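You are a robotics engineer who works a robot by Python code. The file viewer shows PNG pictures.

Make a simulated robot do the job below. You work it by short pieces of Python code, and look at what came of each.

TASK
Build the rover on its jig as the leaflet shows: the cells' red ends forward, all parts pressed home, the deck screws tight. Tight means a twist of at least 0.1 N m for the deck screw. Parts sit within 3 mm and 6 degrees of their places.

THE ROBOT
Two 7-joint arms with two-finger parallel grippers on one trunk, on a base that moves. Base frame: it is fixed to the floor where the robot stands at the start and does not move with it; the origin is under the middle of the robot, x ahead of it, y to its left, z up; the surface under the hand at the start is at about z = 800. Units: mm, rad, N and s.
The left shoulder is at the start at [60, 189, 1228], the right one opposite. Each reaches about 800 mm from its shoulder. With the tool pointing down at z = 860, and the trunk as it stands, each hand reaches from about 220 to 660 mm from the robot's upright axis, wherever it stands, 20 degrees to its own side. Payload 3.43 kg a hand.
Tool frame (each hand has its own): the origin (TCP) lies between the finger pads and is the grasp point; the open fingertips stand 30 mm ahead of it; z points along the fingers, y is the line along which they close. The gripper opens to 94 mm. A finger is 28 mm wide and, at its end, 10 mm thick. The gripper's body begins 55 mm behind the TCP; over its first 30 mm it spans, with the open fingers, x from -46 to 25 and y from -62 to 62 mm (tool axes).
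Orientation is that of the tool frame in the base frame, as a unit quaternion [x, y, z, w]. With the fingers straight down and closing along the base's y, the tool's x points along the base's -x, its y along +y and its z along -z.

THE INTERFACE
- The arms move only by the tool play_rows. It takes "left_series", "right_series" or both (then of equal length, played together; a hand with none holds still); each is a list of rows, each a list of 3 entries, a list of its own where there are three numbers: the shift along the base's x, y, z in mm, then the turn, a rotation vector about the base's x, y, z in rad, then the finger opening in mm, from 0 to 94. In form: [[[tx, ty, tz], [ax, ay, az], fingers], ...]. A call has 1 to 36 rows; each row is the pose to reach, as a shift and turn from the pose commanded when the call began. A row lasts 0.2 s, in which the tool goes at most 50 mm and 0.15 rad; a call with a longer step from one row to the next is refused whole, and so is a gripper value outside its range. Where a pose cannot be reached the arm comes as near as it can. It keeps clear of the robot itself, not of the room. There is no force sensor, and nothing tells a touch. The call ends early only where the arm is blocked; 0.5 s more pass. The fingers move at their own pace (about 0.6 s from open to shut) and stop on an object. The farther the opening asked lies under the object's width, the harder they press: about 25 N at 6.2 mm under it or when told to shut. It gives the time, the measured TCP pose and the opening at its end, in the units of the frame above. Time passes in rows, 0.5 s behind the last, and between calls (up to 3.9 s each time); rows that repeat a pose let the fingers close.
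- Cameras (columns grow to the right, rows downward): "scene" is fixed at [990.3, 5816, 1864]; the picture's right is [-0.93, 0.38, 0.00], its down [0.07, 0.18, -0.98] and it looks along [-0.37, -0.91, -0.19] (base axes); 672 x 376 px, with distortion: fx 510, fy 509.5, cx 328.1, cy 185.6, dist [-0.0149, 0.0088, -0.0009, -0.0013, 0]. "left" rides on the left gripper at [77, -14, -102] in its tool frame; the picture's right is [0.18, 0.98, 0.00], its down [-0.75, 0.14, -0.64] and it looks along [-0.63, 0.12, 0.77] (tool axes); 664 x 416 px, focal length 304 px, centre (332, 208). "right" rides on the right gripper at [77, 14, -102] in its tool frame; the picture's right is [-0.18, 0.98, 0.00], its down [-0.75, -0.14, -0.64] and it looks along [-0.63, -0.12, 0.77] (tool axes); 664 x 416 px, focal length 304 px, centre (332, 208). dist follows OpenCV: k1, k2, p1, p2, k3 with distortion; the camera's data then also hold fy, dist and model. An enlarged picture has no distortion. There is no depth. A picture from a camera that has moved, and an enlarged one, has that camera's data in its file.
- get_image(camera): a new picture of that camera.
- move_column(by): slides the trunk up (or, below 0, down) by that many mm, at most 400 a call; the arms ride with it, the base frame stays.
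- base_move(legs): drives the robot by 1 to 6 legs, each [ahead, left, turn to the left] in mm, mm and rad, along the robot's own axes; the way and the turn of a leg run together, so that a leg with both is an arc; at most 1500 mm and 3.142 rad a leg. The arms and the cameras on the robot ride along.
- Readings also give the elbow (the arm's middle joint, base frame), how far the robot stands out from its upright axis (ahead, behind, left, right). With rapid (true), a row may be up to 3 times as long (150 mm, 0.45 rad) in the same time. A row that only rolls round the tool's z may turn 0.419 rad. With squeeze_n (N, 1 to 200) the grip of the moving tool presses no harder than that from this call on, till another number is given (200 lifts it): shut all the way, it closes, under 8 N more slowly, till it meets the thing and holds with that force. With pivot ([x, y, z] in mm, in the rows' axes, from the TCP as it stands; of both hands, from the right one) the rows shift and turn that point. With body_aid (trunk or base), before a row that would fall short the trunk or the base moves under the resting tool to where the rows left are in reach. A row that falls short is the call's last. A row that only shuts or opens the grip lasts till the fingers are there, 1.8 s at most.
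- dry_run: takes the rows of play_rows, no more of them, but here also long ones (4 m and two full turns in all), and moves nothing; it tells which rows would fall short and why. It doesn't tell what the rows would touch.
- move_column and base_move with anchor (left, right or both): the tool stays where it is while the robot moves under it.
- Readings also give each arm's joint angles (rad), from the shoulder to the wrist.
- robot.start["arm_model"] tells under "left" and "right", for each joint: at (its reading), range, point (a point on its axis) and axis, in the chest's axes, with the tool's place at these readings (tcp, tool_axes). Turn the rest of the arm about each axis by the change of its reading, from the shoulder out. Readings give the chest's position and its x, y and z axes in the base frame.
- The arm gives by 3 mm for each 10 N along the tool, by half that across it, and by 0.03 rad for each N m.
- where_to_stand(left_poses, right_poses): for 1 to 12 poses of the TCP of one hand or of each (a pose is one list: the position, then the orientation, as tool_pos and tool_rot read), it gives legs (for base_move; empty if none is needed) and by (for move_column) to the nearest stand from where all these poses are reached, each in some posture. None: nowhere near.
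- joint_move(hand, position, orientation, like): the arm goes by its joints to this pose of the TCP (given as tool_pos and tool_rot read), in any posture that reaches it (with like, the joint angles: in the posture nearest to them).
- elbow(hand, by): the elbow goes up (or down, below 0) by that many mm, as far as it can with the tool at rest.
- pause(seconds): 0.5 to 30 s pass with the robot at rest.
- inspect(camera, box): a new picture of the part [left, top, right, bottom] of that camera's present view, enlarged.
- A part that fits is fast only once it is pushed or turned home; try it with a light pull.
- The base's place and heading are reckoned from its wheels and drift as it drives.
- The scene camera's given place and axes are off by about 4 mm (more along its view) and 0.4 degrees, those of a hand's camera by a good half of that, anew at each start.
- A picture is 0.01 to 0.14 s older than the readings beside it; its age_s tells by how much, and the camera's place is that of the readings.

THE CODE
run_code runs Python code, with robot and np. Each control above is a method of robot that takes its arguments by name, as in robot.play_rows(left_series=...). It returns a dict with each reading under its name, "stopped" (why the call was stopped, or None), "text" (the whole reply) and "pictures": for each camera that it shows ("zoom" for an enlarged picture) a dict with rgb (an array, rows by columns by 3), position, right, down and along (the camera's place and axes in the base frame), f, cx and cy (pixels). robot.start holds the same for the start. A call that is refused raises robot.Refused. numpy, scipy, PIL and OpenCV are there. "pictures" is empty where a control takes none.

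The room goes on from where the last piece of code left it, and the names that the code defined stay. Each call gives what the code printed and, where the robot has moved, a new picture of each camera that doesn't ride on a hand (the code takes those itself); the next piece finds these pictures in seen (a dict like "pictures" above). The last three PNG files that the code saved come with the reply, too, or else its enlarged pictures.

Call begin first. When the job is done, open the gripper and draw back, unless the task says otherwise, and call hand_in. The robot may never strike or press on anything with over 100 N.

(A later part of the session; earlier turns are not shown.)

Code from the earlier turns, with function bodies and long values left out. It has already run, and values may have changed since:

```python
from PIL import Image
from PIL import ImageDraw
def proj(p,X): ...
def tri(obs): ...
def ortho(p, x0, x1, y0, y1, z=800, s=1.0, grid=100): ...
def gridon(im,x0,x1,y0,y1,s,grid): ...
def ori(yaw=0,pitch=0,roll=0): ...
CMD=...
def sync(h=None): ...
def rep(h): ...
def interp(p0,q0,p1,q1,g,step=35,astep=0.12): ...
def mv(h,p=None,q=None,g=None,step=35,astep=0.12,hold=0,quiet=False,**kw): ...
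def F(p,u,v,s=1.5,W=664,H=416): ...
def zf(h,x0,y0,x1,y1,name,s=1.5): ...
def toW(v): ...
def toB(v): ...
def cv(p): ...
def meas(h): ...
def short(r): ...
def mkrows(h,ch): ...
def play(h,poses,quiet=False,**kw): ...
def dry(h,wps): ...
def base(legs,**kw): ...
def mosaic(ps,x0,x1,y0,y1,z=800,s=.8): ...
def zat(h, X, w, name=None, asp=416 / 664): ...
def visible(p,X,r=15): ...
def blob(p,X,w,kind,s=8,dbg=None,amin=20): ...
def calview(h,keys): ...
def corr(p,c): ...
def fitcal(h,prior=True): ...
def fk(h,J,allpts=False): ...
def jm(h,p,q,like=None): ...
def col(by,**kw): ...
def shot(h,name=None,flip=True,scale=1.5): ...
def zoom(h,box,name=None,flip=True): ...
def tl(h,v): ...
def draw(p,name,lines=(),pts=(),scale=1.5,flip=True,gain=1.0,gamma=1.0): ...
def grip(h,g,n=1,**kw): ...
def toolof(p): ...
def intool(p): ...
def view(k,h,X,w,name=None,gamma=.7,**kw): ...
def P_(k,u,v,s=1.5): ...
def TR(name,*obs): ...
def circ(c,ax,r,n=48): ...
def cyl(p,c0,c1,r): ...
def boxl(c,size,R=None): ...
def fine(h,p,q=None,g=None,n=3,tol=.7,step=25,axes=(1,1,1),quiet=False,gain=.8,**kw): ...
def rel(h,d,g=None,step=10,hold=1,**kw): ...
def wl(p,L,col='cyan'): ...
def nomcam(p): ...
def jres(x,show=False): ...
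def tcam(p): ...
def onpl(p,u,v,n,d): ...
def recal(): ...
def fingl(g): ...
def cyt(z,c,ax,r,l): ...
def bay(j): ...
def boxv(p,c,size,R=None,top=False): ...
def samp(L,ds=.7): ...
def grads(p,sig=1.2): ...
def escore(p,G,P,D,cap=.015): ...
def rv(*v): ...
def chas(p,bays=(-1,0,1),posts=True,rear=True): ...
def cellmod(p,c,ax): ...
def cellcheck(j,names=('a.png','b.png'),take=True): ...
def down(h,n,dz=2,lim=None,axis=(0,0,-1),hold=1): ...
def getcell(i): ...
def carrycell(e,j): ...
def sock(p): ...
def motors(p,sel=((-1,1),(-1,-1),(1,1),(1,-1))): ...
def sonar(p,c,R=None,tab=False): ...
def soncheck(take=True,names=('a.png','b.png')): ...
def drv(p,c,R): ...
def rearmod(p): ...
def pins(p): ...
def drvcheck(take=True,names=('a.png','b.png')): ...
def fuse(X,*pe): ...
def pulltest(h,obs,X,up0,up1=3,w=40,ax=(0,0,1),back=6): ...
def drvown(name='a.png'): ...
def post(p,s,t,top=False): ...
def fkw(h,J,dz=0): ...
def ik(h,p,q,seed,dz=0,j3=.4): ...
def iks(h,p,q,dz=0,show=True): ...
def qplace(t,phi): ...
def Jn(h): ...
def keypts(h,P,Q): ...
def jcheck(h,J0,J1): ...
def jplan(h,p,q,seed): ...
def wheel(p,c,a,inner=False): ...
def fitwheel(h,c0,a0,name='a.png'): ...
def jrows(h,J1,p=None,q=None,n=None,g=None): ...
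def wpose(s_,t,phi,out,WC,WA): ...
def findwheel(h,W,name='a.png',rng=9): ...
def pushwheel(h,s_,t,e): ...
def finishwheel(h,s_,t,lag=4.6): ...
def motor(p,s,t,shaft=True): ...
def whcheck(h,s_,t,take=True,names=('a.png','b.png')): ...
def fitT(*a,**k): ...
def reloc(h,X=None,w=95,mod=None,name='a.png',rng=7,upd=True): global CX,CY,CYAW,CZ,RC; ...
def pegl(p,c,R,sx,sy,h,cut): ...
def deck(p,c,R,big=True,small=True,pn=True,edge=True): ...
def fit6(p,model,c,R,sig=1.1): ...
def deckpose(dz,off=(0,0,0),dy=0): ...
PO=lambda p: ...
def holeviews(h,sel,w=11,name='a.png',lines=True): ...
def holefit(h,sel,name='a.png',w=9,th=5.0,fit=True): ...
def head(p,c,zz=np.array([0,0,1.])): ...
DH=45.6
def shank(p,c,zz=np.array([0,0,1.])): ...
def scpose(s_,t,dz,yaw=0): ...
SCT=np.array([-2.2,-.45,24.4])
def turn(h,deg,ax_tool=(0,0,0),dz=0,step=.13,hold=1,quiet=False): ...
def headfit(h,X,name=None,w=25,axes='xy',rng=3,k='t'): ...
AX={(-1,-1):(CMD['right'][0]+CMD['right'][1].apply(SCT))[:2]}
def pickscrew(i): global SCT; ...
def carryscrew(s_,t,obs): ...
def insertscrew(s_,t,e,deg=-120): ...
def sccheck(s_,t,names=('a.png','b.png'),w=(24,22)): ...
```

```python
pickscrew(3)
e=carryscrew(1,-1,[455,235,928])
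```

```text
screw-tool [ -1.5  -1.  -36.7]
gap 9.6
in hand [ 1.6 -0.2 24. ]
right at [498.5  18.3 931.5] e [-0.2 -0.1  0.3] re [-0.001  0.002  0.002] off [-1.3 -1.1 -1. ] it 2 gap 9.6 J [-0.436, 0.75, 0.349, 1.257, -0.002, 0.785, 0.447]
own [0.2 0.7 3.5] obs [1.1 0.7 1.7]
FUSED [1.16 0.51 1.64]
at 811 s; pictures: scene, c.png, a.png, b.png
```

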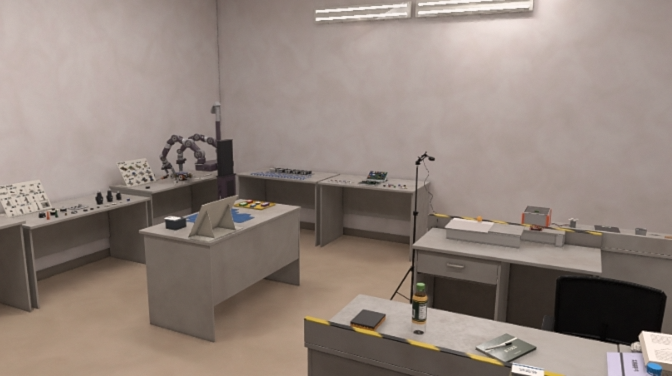

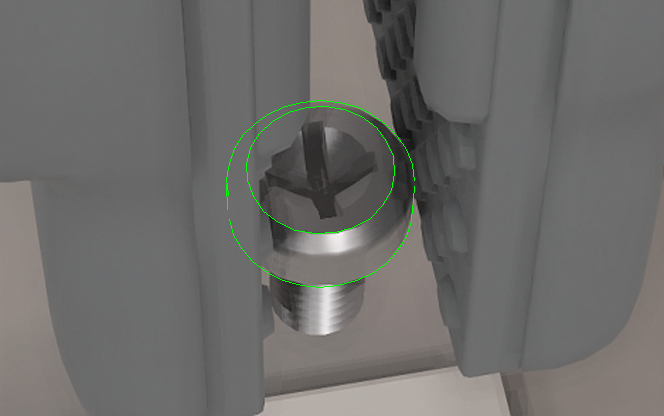

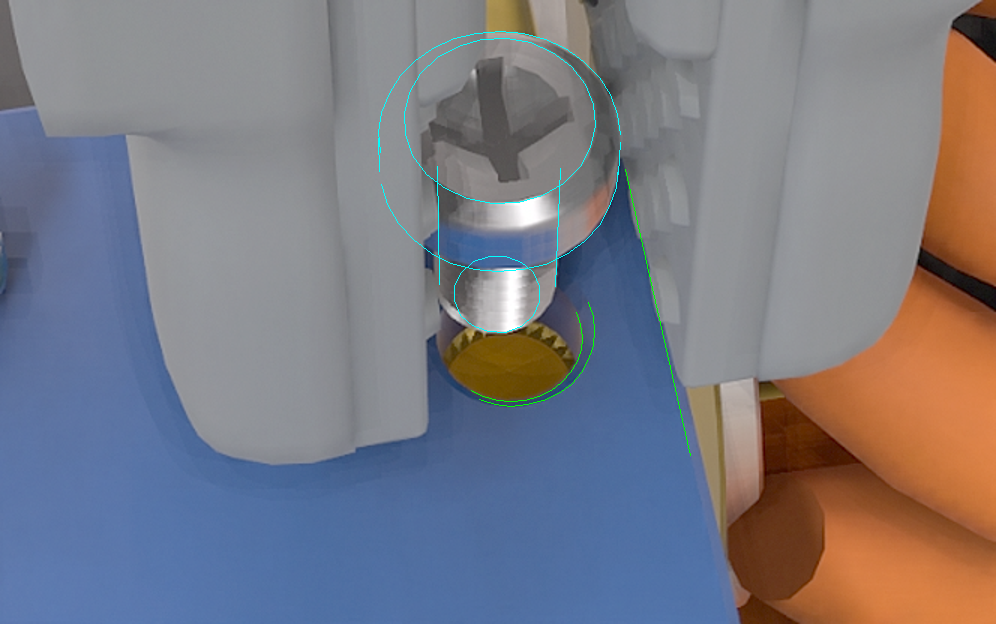

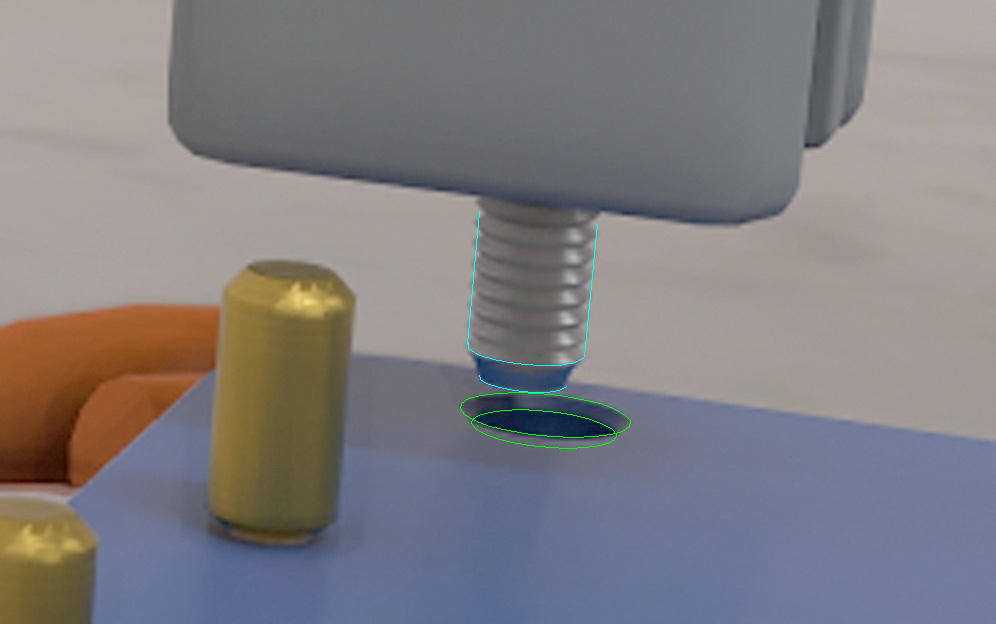

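```python
SCT=SCT+[-1.1,-.2,1.9]
ok=insertscrew(1,-1,e,deg=-130);print(AX,CMD['right'][0])
```

```text
own [-0.7  0.4  2.3] obs [-0.5  0.4  1.6]
FUSED [-0.45  0.3   1.58]
 cmd [496.7  16.6 925.7] at [498.4  18.4 926.4] err [1.7 1.8 0.7] lag 0.7 rerr [-0.001  0.002  0.002] gap 9.6
 cmd [496.7  16.6 924.2] at [497.9  17.1 925. ] err [1.2 0.5 0.8] lag 0.8 rerr [-0.001  0.002  0.002] gap 9.6
 cmd [496.7  16.6 922.7] at [497.6  17.9 922.5] err [ 0.9  1.3 -0.2] lag -0.2 rerr [-0.001  0.002  0.002] gap 9.7
 cmd [496.7  16.6 921.2] at [497.4  17.7 920.8] err [ 0.8  1.2 -0.4] lag -0.4 rerr [-0.002  0.004  0.002] gap 9.6
 cmd [496.7  16.6 919.7] at [497.4  17.7 920.7] err [0.7 1.1 1. ] lag 1.0 rerr [-0.002  0.004  0.002] gap 9.6
 cmd [496.7  16.6 918.2] at [497.3  17.7 920.7] err [0.6 1.2 2.5] lag 2.5 rerr [-0.001  0.002  0.002] gap 9.6
travel 10.799999999999955
right pos [497.1  16.4 921. ] err [0.9 0.9 2.2] rerr [0.004 0.007 0.002] gap 9.6 J [-0.433, 0.763, 0.367, 1.25, 0.009, 0.768, 2.702] t 821.0
{(-1, -1): array([406.918,  19.401]), (1, 1): array([498.209, 115.278]), (-1, 1): array([407.205, 116.899]), (1, -1): array([496.18 ,  16.169])} [496.674  16.585 932.8  ]
at 827 s; pictures: scene, a.png
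```

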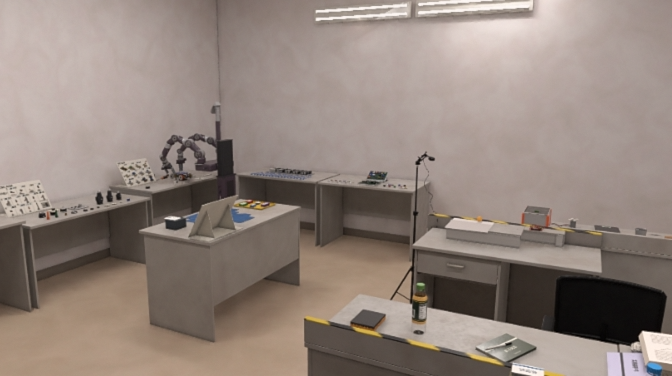

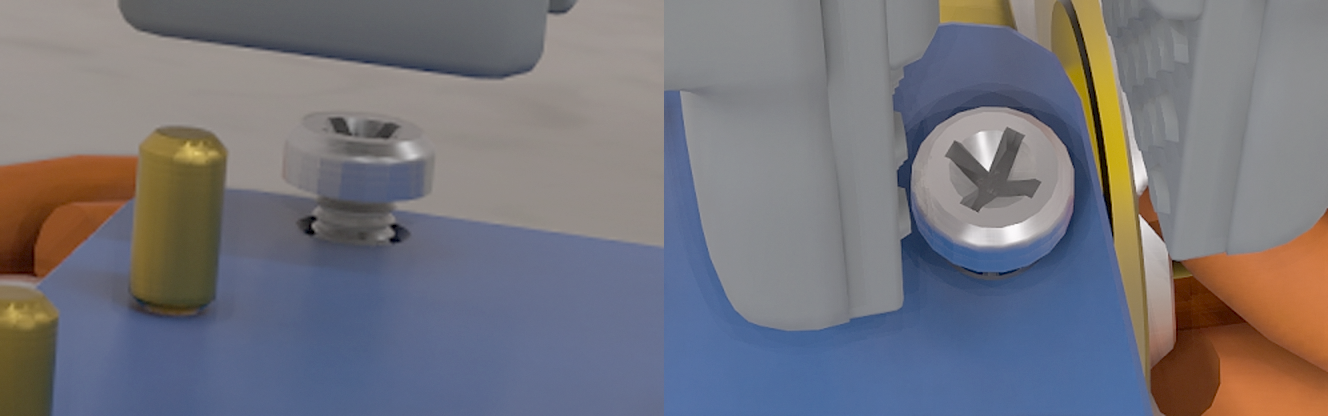

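```python
import inspect as _i
print(CMD['right'][0], CMD['right'][2], meas('right'))
print(Jn('right'))
```

```text
[496.674  16.585 932.8  ] 15 (array([497.925,  17.844, 934.   ]), Rotation.from_matrix(array([[-1.   , -0.002,  0.002],
                            [-0.002,  1.   , -0.004],
                            [-0.002, -0.004, -1.   ]])))
[-0.438  0.733  0.367  1.257 -0.007  0.784  0.45 ]
at 827 s; pictures: none, as the robot has not moved
```

```python
pa=shot('right','a.png');pb=shot('left','b.png')
z=view('b','left',rv(45,-49,DH+4),25,'c.png')
```

```text
at 827 s; pictures: a.png, b.png, c.png
```

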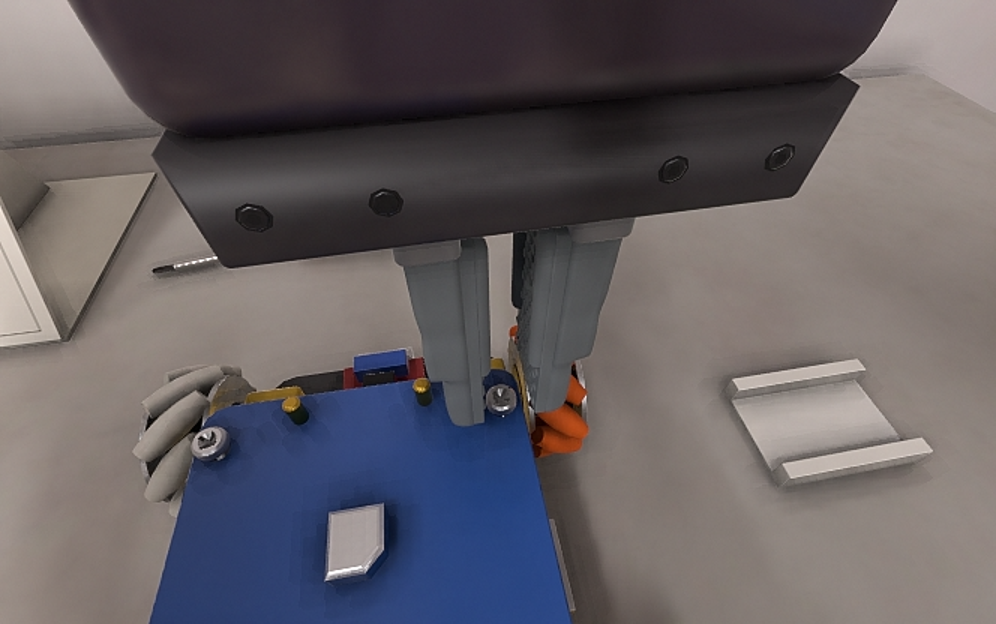

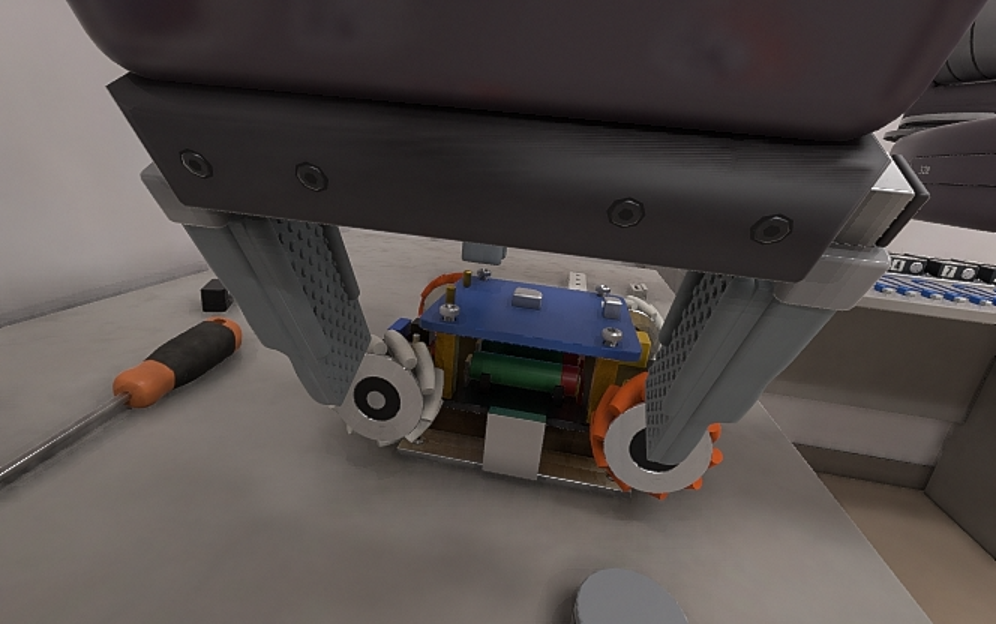

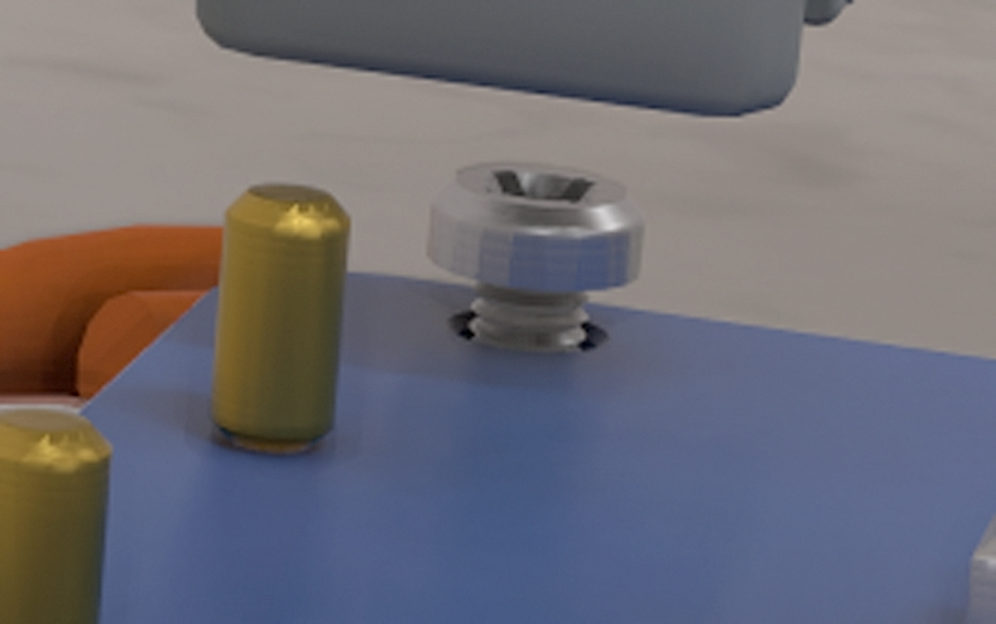

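```python
mv('right',[496.5,16.4,919.8],step=5,hold=2)
grip('right',0,1);grip('right',0,2)
z0=view('a','left',rv(45,-49,DH+4),25,'a.png')
down('right',6,2,lim=10.5)
z1=view('b','left',rv(45,-49,DH+4),25,'b.png')
mv('right',[496.5,16.4,919.8],step=3,hold=2)
```

```text
right pos [497.4  17.7 920.2] err [0.9 1.3 0.4] rerr [-0.006 -0.001 -0.   ] gap 14.7 J [-0.44, 0.756, 0.377, 1.25, -0.009, 0.757, 0.454] t 828.2
right pos [497.5  18.1 920.3] err [1.  1.7 0.5] rerr [-0.008 -0.001 -0.001] gap 9.7 J [-0.44, 0.757, 0.375, 1.248, -0.009, 0.761, 0.456] t 828.8
right pos [497.5  18.1 920.3] err [1.  1.7 0.5] rerr [-0.008 -0.001 -0.001] gap 9.7 J [-0.44, 0.757, 0.375, 1.246, -0.009, 0.761, 0.456] t 829.3
 cmd [496.5  16.4 917.8] at [497.5  18.1 920.3] err [1.  1.7 2.5] lag 2.5 rerr [-0.004  0.     0.002] gap 9.7
 cmd [496.5  16.4 915.8] at [497.3  18.1 920.2] err [0.8 1.7 4.4] lag 4.4 rerr [-0.005 -0.004  0.002] gap 9.7
 cmd [496.5  16.4 913.8] at [497.4  18.  920.2] err [0.9 1.6 6.4] lag 6.4 rerr [-0.002 -0.005  0.002] gap 9.7
 cmd [496.5  16.4 911.8] at [496.3  17.3 919.3] err [-0.2  0.9  7.5] lag 7.5 rerr [-0.002 -0.005  0.002] gap 10.1
 cmd [496.5  16.4 909.8] at [498.4  16.9 918.5] err [1.9 0.5 8.7] lag 8.7 rerr [-0.001 -0.007  0.002] gap 9.6
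 cmd [496.5  16.4 907.8] at [498.5  16.8 918.5] err [ 2.   0.4 10.7] lag 10.7 rerr [-0.001 -0.007  0.002] gap 9.6
right pos [498.2  16.5 918.7] err [ 1.7  0.1 -1.1] rerr [-0.005 -0.002 -0.   ] gap 9.6 J [-0.438, 0.757, 0.379, 1.25, -0.005, 0.754, 0.45] t 833.6
at 834 s; pictures: scene, a.png, b.png
```

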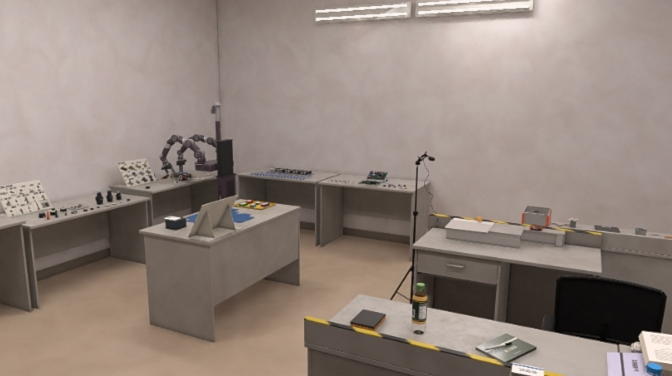

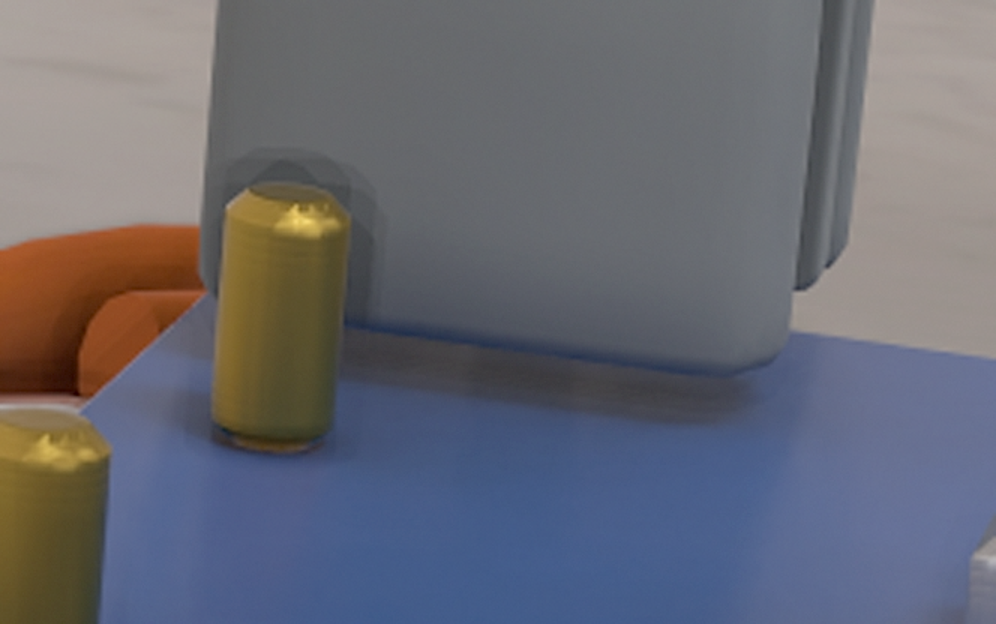

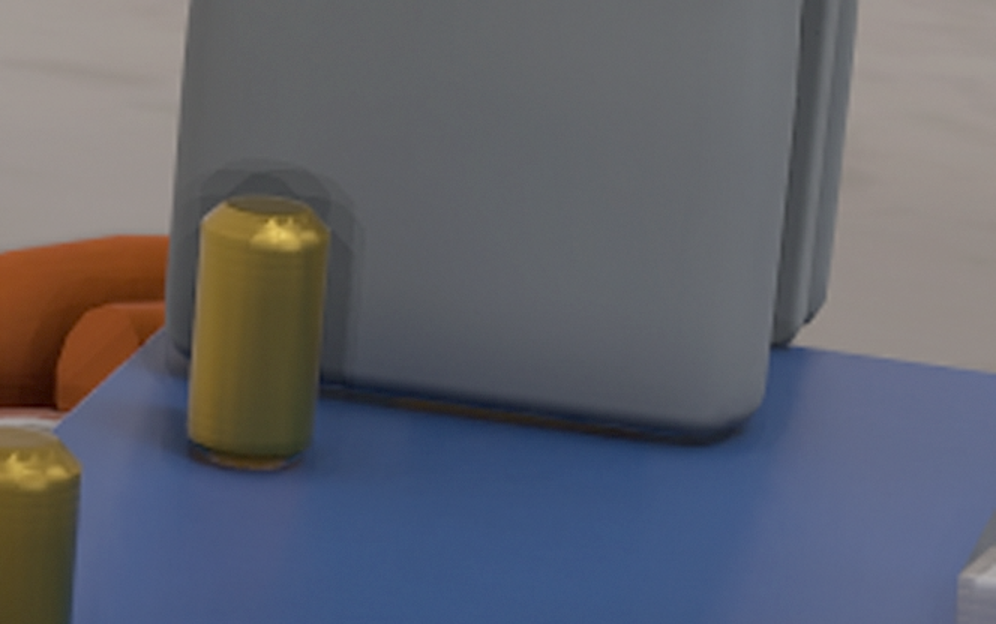

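```python
grip('right',15,1)
mv('right',[496.5,16.4,932.8],step=6,hold=2)
z1=view('b','left',rv(45,-49,DH+4),25,'b.png')
z=view('a','right',rv(45,-49,DH+4),25,'a.png')
pb=shot('left','c.png')
```

```text
right pos [496.9  17.1 920.4] err [0.4 0.7 0.6] rerr [-0.005 -0.002 -0.   ] gap 14.9 J [-0.44, 0.759, 0.374, 1.244, -0.007, 0.764, 0.452] t 834.3
right pos [497.5  16.5 933.3] err [1.  0.1 0.5] rerr [-0.005 -0.002 -0.   ] gap 14.9 J [-0.438, 0.735, 0.367, 1.255, -0.007, 0.785, 0.452] t 835.4
at 835 s; pictures: scene, b.png, a.png, c.png
```

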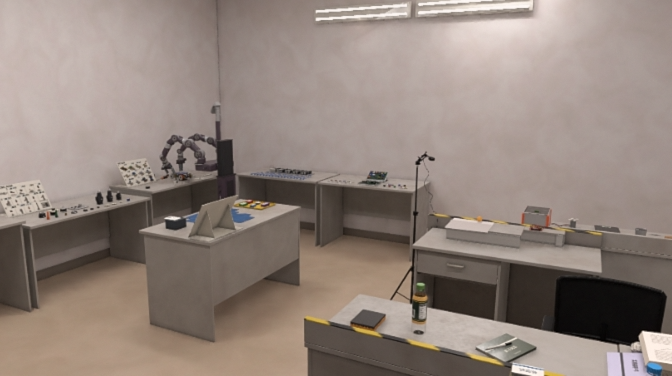

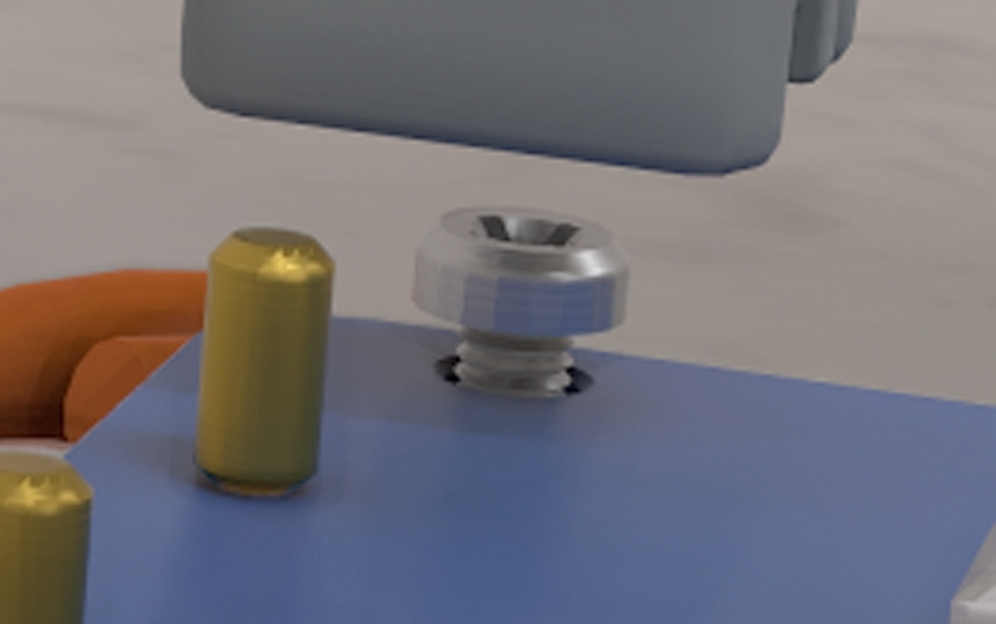

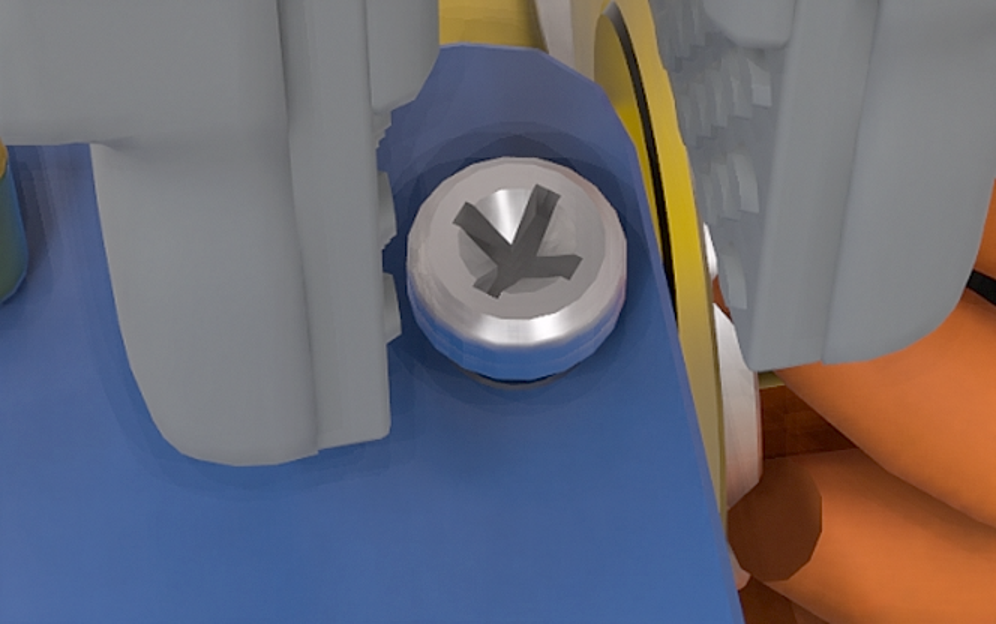

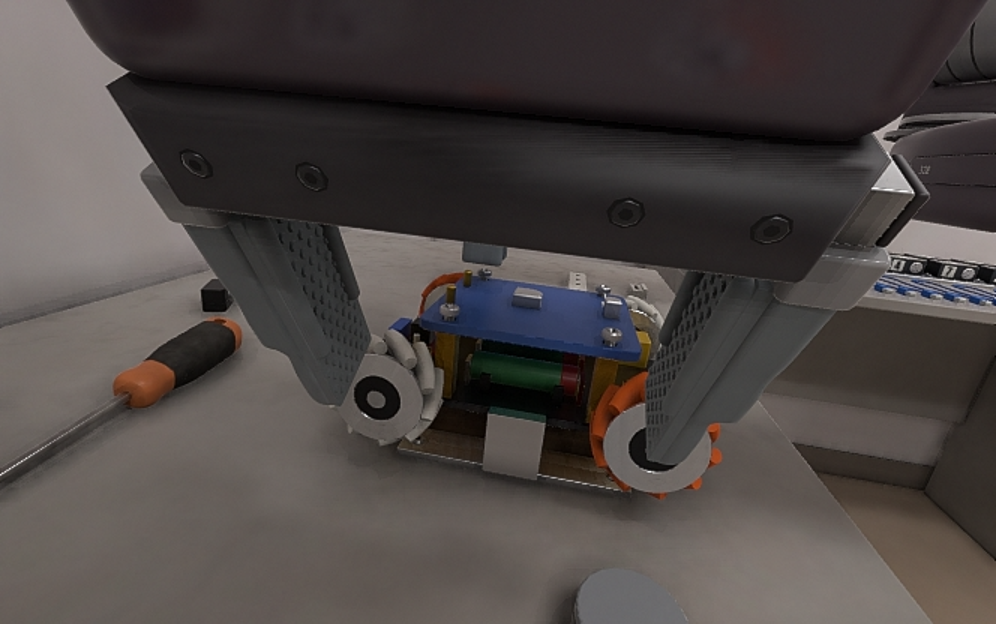

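```python
def yawnow(h):
    x=CMD[h][1].apply([1,0,0]);return np.degrees(np.arctan2(-x[1],-x[0]))
YAW={'right':0.}
def yawto(h,y,step=.3,dz=0,quiet=True,hold=1):
    d=y-YAW[h]
    if abs(d)<1e-6:return True
    ok=turn(h,d,dz=dz,step=step,quiet=quiet,hold=hold);YAW[h]=y;return ok
def stroke(ax,zg,y0=180,y1=-120,dz=-.8,zup=932.8):
    if not yawto('right',y0):return False
    if not mv('right',[ax[0],ax[1],zg],step=5,hold=2):return False
    grip('right',0,1,quiet=True);grip('right',0,1)
    n=3
    for k in range(1,n+1):
        if not yawto('right',y0+(y1-y0)*k/n,step=.14,dz=dz/n,quiet=False):return False
    grip('right',15,1,quiet=True)
    return mv('right',[ax[0],ax[1],zup],step=7,hold=1,quiet=True)
ok=yawto('right',180,quiet=False)
z=view('a','right',rv(45,-49,DH+6),25,'a.png')
```

```text
right pos [497.5  16.6 933.4] err [1.  0.2 0.6] rerr [ 0.002 -0.004  0.004] gap 14.9 J [-0.435, 0.726, 0.377, 1.253, 0.0, 0.78, -2.7] t 838.6
at 839 s; pictures: scene, a.png
```

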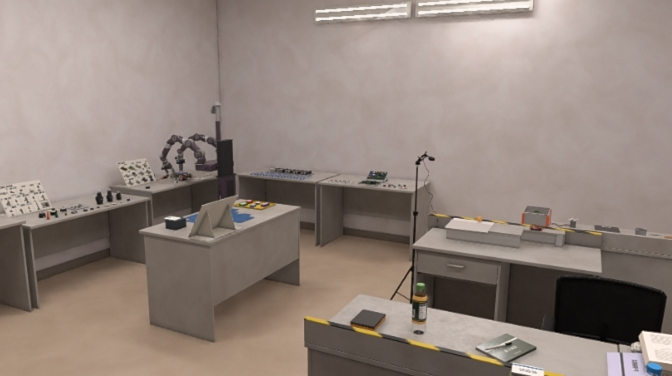

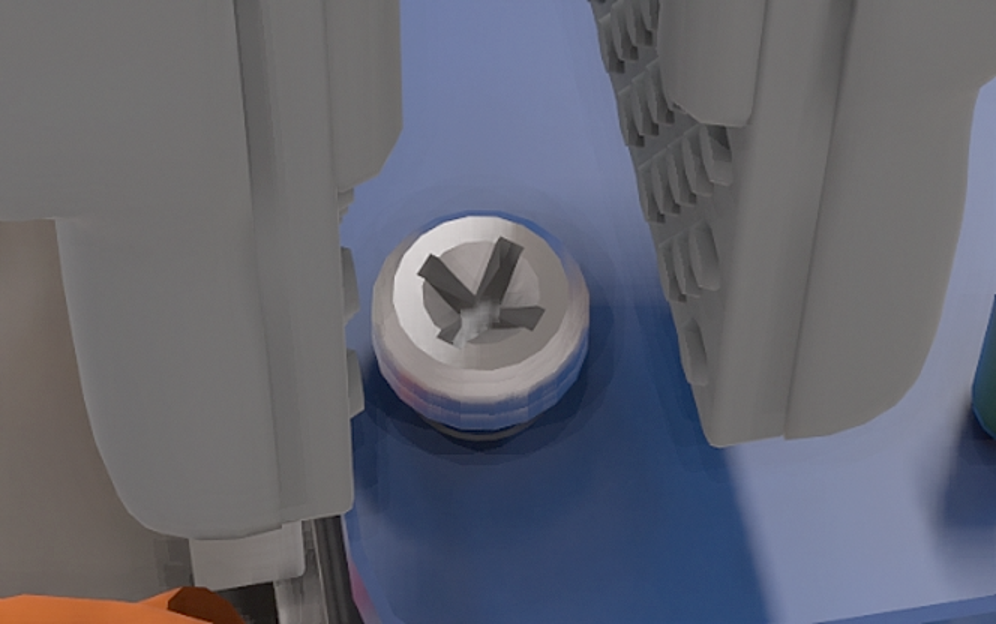

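```python
AX[(1,-1)]=(496.5,16.3)
ok=stroke(AX[(1,-1)],919.6)
yawto('right',0)
z1=view('b','left',rv(45,-49,DH+4),25,'b.png')
z=view('a','right',rv(45,-49,DH+6),25,'a.png')
```

```text
right pos [496.3  16.6 920.1] err [-0.2  0.3  0.5] rerr [ 0.001 -0.002 -0.   ] gap 14.9 J [-0.436, 0.75, 0.387, 1.244, 0.0, 0.756, -2.697] t 839.8
right pos [496.4  16.6 920.1] err [-0.1  0.3  0.5] rerr [ 0.002  0.001 -0.   ] gap 9.6 J [-0.435, 0.754, 0.386, 1.241, 0.002, 0.759, -2.698] t 840.7
right pos [495.9  16.3 919.9] err [-0.6  0.   0.6] rerr [ 0.001 -0.003  0.001] gap 9.6 J [-0.435, 0.749, 0.391, 1.243, 0.0, 0.754, -0.953] t 843.7
right pos [495.9  16.9 919.6] err [-0.6  0.6  0.5] rerr [0.    0.006 0.   ] gap 9.6 J [-0.436, 0.756, 0.389, 1.232, 0.002, 0.77, 0.791] t 846.6
right pos [498.2  17.6 918.5] err [ 1.7  1.3 -0.3] rerr [ 0.001  0.009 -0.002] gap 9.6 J [-0.431, 0.757, 0.391, 1.225, 0.01, 0.773, 2.532] t 849.5
at 853 s; pictures: scene, b.png, a.png
```

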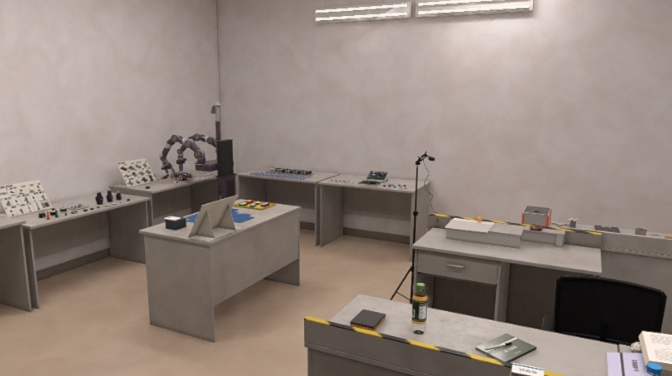

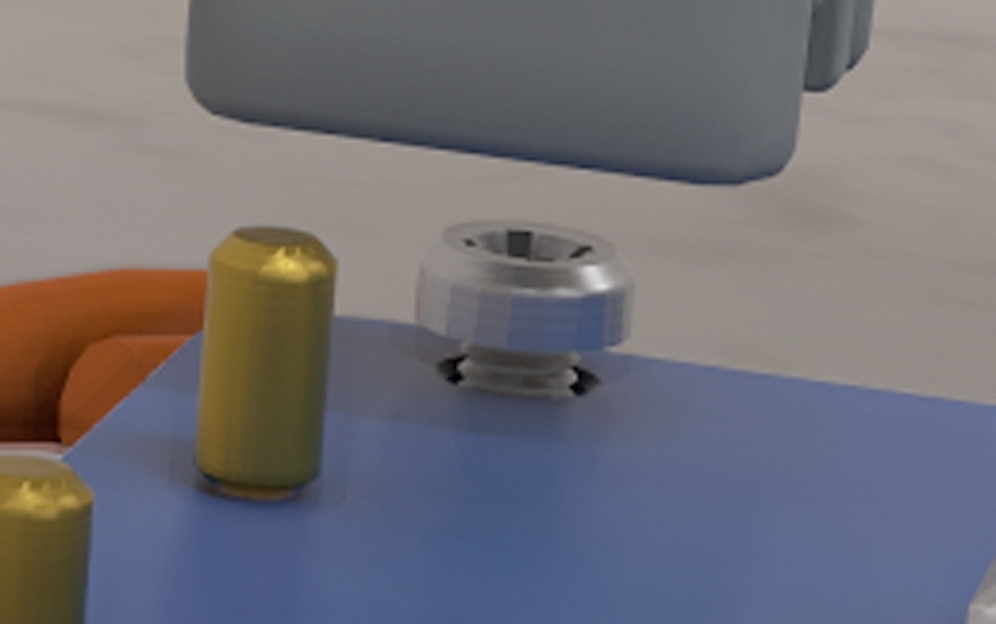

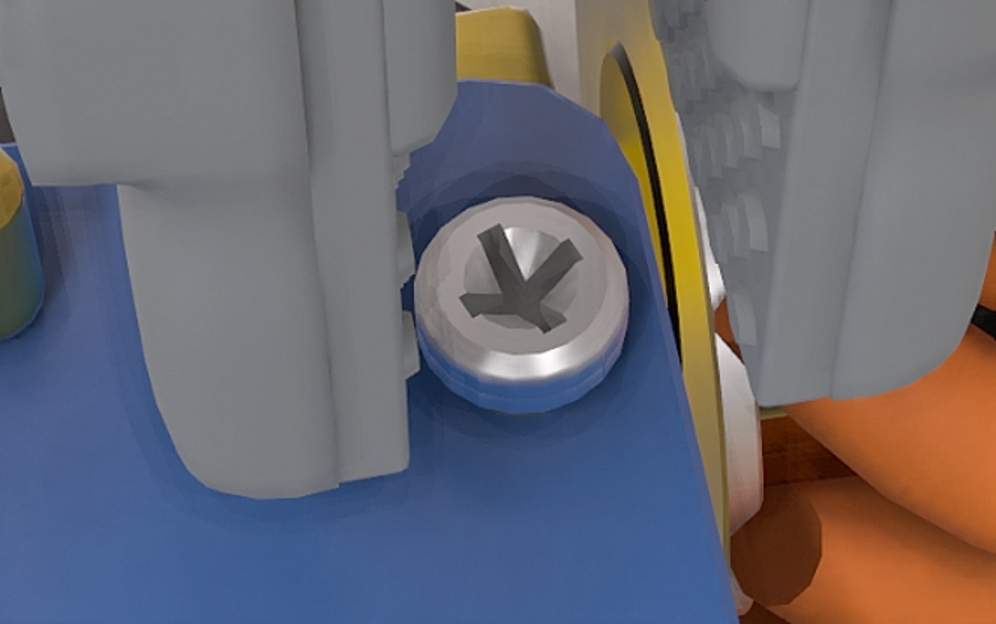

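```python
ok=stroke(AX[(1,-1)],919.0,dz=-.6,zup=931)
z1=view('b','left',rv(45,-49,DH+4),25,'b.png')
ok=ok and stroke(AX[(1,-1)],918.6,dz=-.4,zup=931)
yawto('right',0)
z1=view('b','left',rv(45,-49,DH+4),25,'c.png')
z=view('a','right',rv(45,-49,DH+6),25,'a.png')
```

```text
right pos [497.   16.7 918.9] err [ 0.5  0.4 -0.1] rerr [-0.005  0.002 -0.005] gap 14.4 J [-0.436, 0.747, 0.401, 1.229, -0.003, 0.766, -2.69] t 857.3
right pos [497.5  17.3 920.8] err [1.  1.  1.8] rerr [ 0.003  0.003 -0.   ] gap 9.4 J [-0.433, 0.749, 0.401, 1.227, 0.005, 0.768, -2.704] t 858.2
right pos [497.3  17.5 920.5] err [0.8 1.2 1.7] rerr [-0.002  0.001  0.001] gap 9.4 J [-0.436, 0.749, 0.403, 1.225, 0.0, 0.766, -0.951] t 861.2
right pos [497.3  17.6 920.3] err [0.8 1.3 1.7] rerr [-0.003  0.005 -0.001] gap 9.4 J [-0.435, 0.75, 0.405, 1.22, 0.003, 0.77, 0.792] t 864.1
right pos [497.6  17.3 918. ] err [ 1.1  1.  -0.4] rerr [ 0.003  0.01  -0.002] gap 9.4 J [-0.433, 0.752, 0.405, 1.215, 0.009, 0.773, 2.534] t 867.0
right pos [497.2  17.6 919. ] err [0.7 1.3 0.4] rerr [-0.003  0.003 -0.003] gap 14.4 J [-0.436, 0.745, 0.412, 1.215, -0.002, 0.771, -2.691] t 874.6
right pos [497.4  17.8 918.9] err [0.9 1.5 0.3] rerr [-0.002  0.005  0.006] gap 9.7 J [-0.435, 0.749, 0.41, 1.213, 0.0, 0.775, -2.702] t 875.5
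right pos [496.9  17.6 918.7] err [0.4 1.3 0.2] rerr [ 0.001 -0.003  0.001] gap 9.7 J [-0.435, 0.74, 0.417, 1.222, 0.002, 0.757, -0.955] t 878.5
right pos [496.6  17.8 918. ] err [ 0.1  1.5 -0.3] rerr [-0.001 -0.002 -0.003] gap 9.7 J [-0.436, 0.742, 0.417, 1.218, -0.002, 0.763, 0.796] t 881.5
right pos [497.   17.9 917.8] err [ 0.5  1.6 -0.4] rerr [-0.     0.003 -0.   ] gap 9.7 J [-0.435, 0.745, 0.415, 1.211, 0.003, 0.77, 2.538] t 884.4
at 888 s; pictures: scene, b.png, c.png, a.png
```

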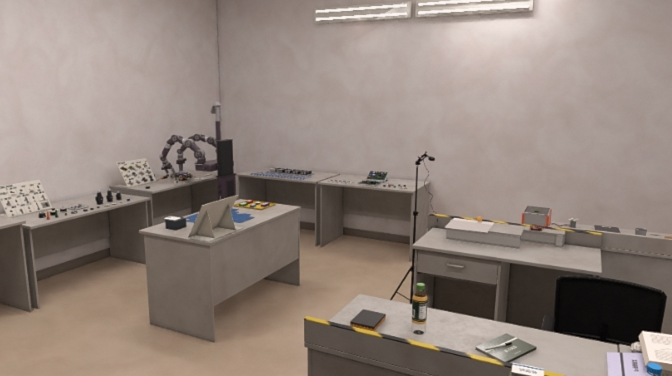

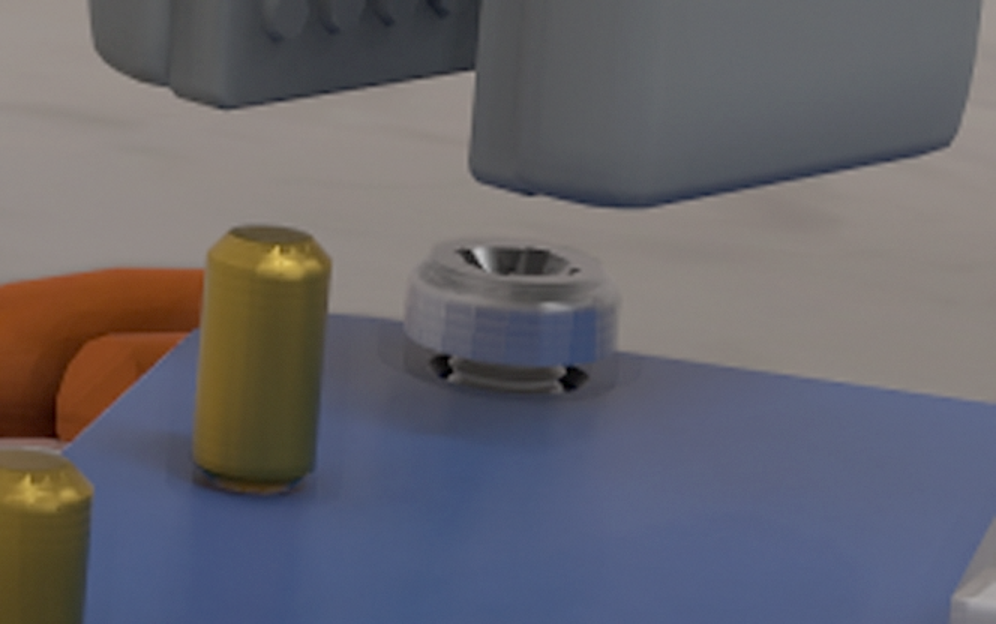

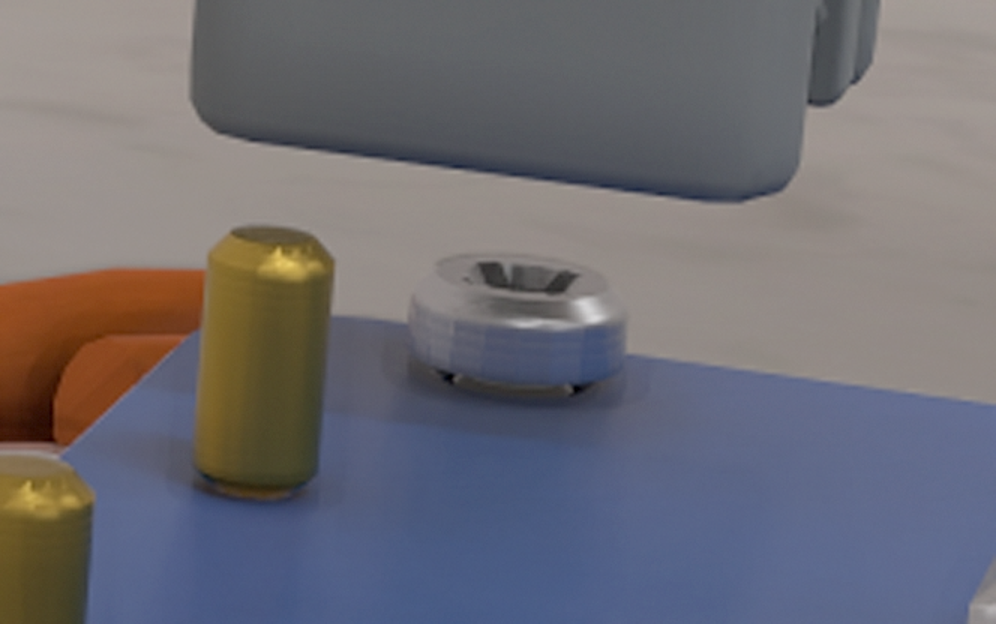

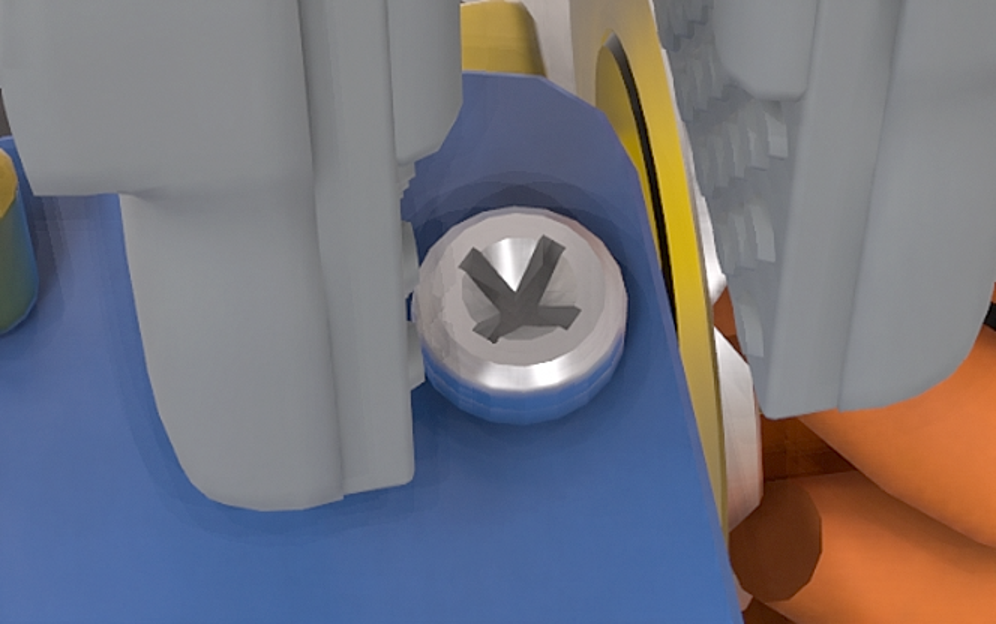

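```python
from scipy.ndimage import map_coordinates
def rect(p,c,hw=7,n=280):
    # top view (x up, y left) of the plane z=c[2]
    a=np.linspace(hw,-hw,n);X,Y=np.meshgrid(a,a,indexing='ij')
    P=np.c_[c[0]+X.ravel(),c[1]+Y.ravel(),np.full(n*n,c[2])];uv=proj(p,P)
    return np.stack([map_coordinates(p['rgb'][...,k].astype(float),[uv[:,1]-.5,uv[:,0]-.5],order=1,mode='nearest') for k in range(3)],-1).reshape(n,n,3)
def crossang(h,s_,t,zt,X=None):
    X=rv(45*s_,49*t,DH+zt) if X is None else X
    z=view('x',h,X,18)
    d,L=fitT(z,head(z,X),'xy',rng=4);c=X+d
    th=np.linspace(0,2*np.pi,360,endpoint=False);g=z['rgb'].astype(float).mean(2);acc=0
    for r in(3.0,3.15,3.3):
        uv=proj(z,np.c_[c[0]+r*np.cos(th),c[1]+r*np.sin(th),np.full(360,c[2])]);acc=acc+map_coordinates(g,[uv[:,1]-.5,uv[:,0]-.5],order=1)
    from scipy.ndimage import gaussian_filter1d as gf
    a=gf(acc,4,mode='wrap')-gf(acc,18,mode='wrap');f=a.reshape(4,90).sum(0);ang=int(np.argmin(f))
    im=Image.fromarray((255*(np.clip(rect(z,c),0,255)/255)**.7).astype(np.uint8));dd=ImageDraw.Draw(im)
    for k in range(4):
        A=np.radians(ang+90*k);dd.line([(140-20*r*np.sin(A),140-20*r*np.cos(A)) for r in(4,6.5)],fill='red',width=2)
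    dd.text((3,3),str(ang),fill='yellow')
    return ang,c,im
def strip(ims,name):
    Image.fromarray(np.hstack([np.array(i) for i in ims])).save(name)
ims=[]
a,c,im=crossang('right',1,-1,4.8);ims.append(im);print(a,c.round(1))
for k in range(2):
    ok=stroke(AX[(1,-1)],918.2,dz=-.2,zup=931)
    if not ok:break
    yawto('right',0)
    a,c,im=crossang('right',1,-1,4.0);ims.append(im);print(a,c.round(1))
strip(ims,'a.png')
z1=view('b','left',rv(45,-49,DH+4),25,'c.png')
```

```text
52 [499.2  16.8 892. ]
right pos [497.8  17.8 918.2] err [1.3 1.5 0. ] rerr [-0.003  0.001 -0.   ] gap 14.7 J [-0.438, 0.738, 0.422, 1.216, 0.0, 0.761, -2.695] t 892.2
right pos [497.8  17.7 918.4] err [1.3 1.4 0.2] rerr [-0.001  0.002 -0.   ] gap 9.7 J [-0.436, 0.74, 0.421, 1.215, 0.0, 0.764, -2.697] t 893.1
right pos [497.6  16.8 918.3] err [1.1 0.5 0.2] rerr [-0.002  0.001 -0.001] gap 9.7 J [-0.436, 0.745, 0.419, 1.21, 0.0, 0.77, -0.951] t 896.1
right pos [497.5  16.3 918. ] err [ 1.  -0.  -0.1] rerr [-0.006 -0.001 -0.003] gap 9.7 J [-0.438, 0.742, 0.422, 1.213, -0.005, 0.766, 0.803] t 899.1
right pos [498.3  17.5 918.1] err [1.8 1.2 0.1] rerr [-0.002  0.004 -0.   ] gap 9.7 J [-0.435, 0.744, 0.422, 1.208, 0.002, 0.771, 2.539] t 902.0
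14 [499.6  17.  891.2]
right pos [498.7  15.8 918.8] err [ 2.2 -0.5  0.6] rerr [ 0.003  0.008 -0.   ] gap 14.9 J [-0.433, 0.745, 0.419, 1.206, 0.007, 0.775, -2.704] t 909.5
right pos [498.6  15.9 919. ] err [ 2.1 -0.4  0.8] rerr [ 0.006  0.001 -0.   ] gap 9.2 J [-0.435, 0.738, 0.424, 1.211, 0.007, 0.764, -2.702] t 910.4
right pos [498.   15.9 918.8] err [ 1.5 -0.4  0.7] rerr [-0.001 -0.006  0.001] gap 9.2 J [-0.438, 0.733, 0.428, 1.218, -0.005, 0.756, -0.948] t 913.4
right pos [496.1  17.6 918.3] err [-0.4  1.3  0.2] rerr [-0.004 -0.001  0.002] gap 9.3 J [-0.438, 0.74, 0.424, 1.208, -0.005, 0.768, 0.801] t 916.5
right pos [496.2  17.5 918.3] err [-0.3  1.2  0.3] rerr [ 0.001  0.004 -0.002] gap 9.3 J [-0.435, 0.74, 0.424, 1.206, 0.002, 0.771, 2.539] t 919.5
50 [498.4  16.5 891.2]
at 923 s; pictures: scene, a.png, c.png
```

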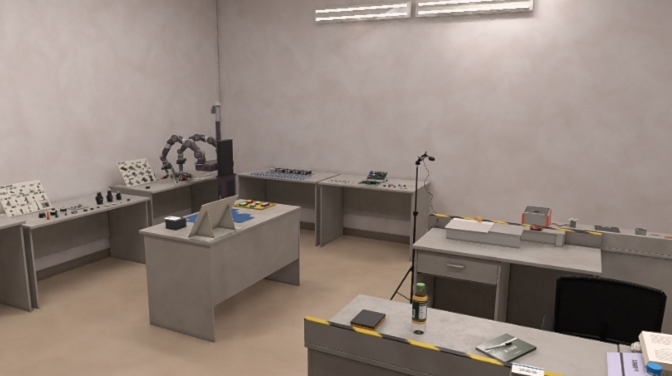

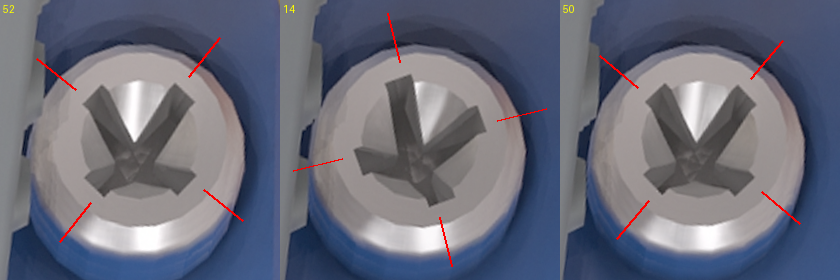

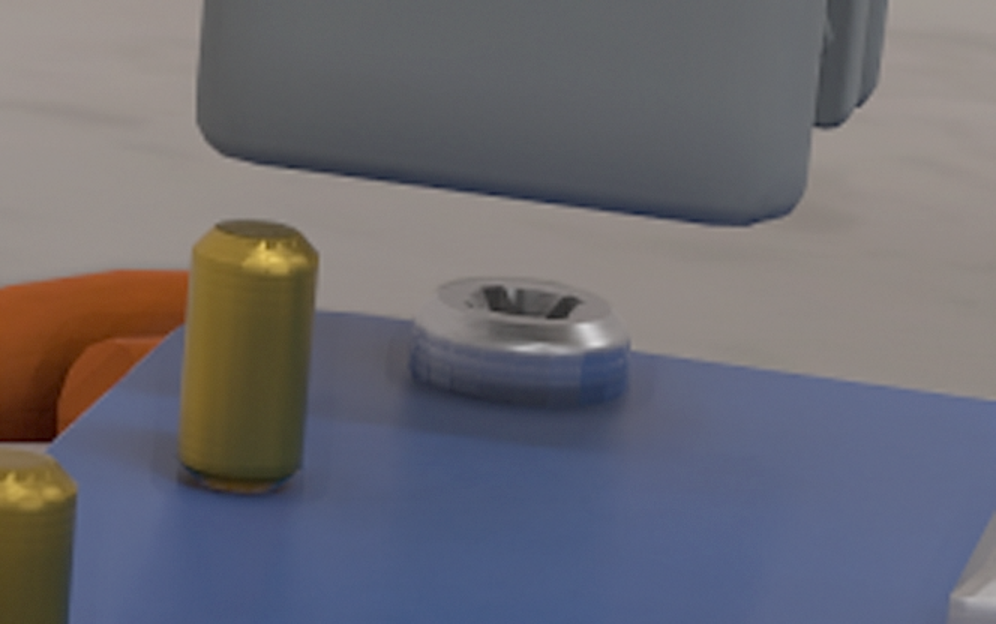

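```python
mv('right',[496.5,16.3,945],hold=0,quiet=True)
mv('left',[455,285,935],hold=1)
mv('right',[450,60,975],g=60,hold=2)
pa=shot('right','a.png');pb=shot('left','b.png')
```

```text
left pos [456.5 288.2 934.7] err [ 1.5  3.2 -0.3] rerr [-0.     0.001 -0.003] gap 94.0 J [0.475, 0.78, 0.229, 1.536, 0.604, 0.972, -2.498] t 924.4
right pos [451.7  59.6 974.8] err [ 1.7 -0.4 -0.2] rerr [-0.003  0.001  0.002] gap 59.6 J [-0.565, 0.569, 0.424, 1.323, -0.005, 0.827, 0.579] t 925.6
at 926 s; pictures: scene, a.png, b.png
```

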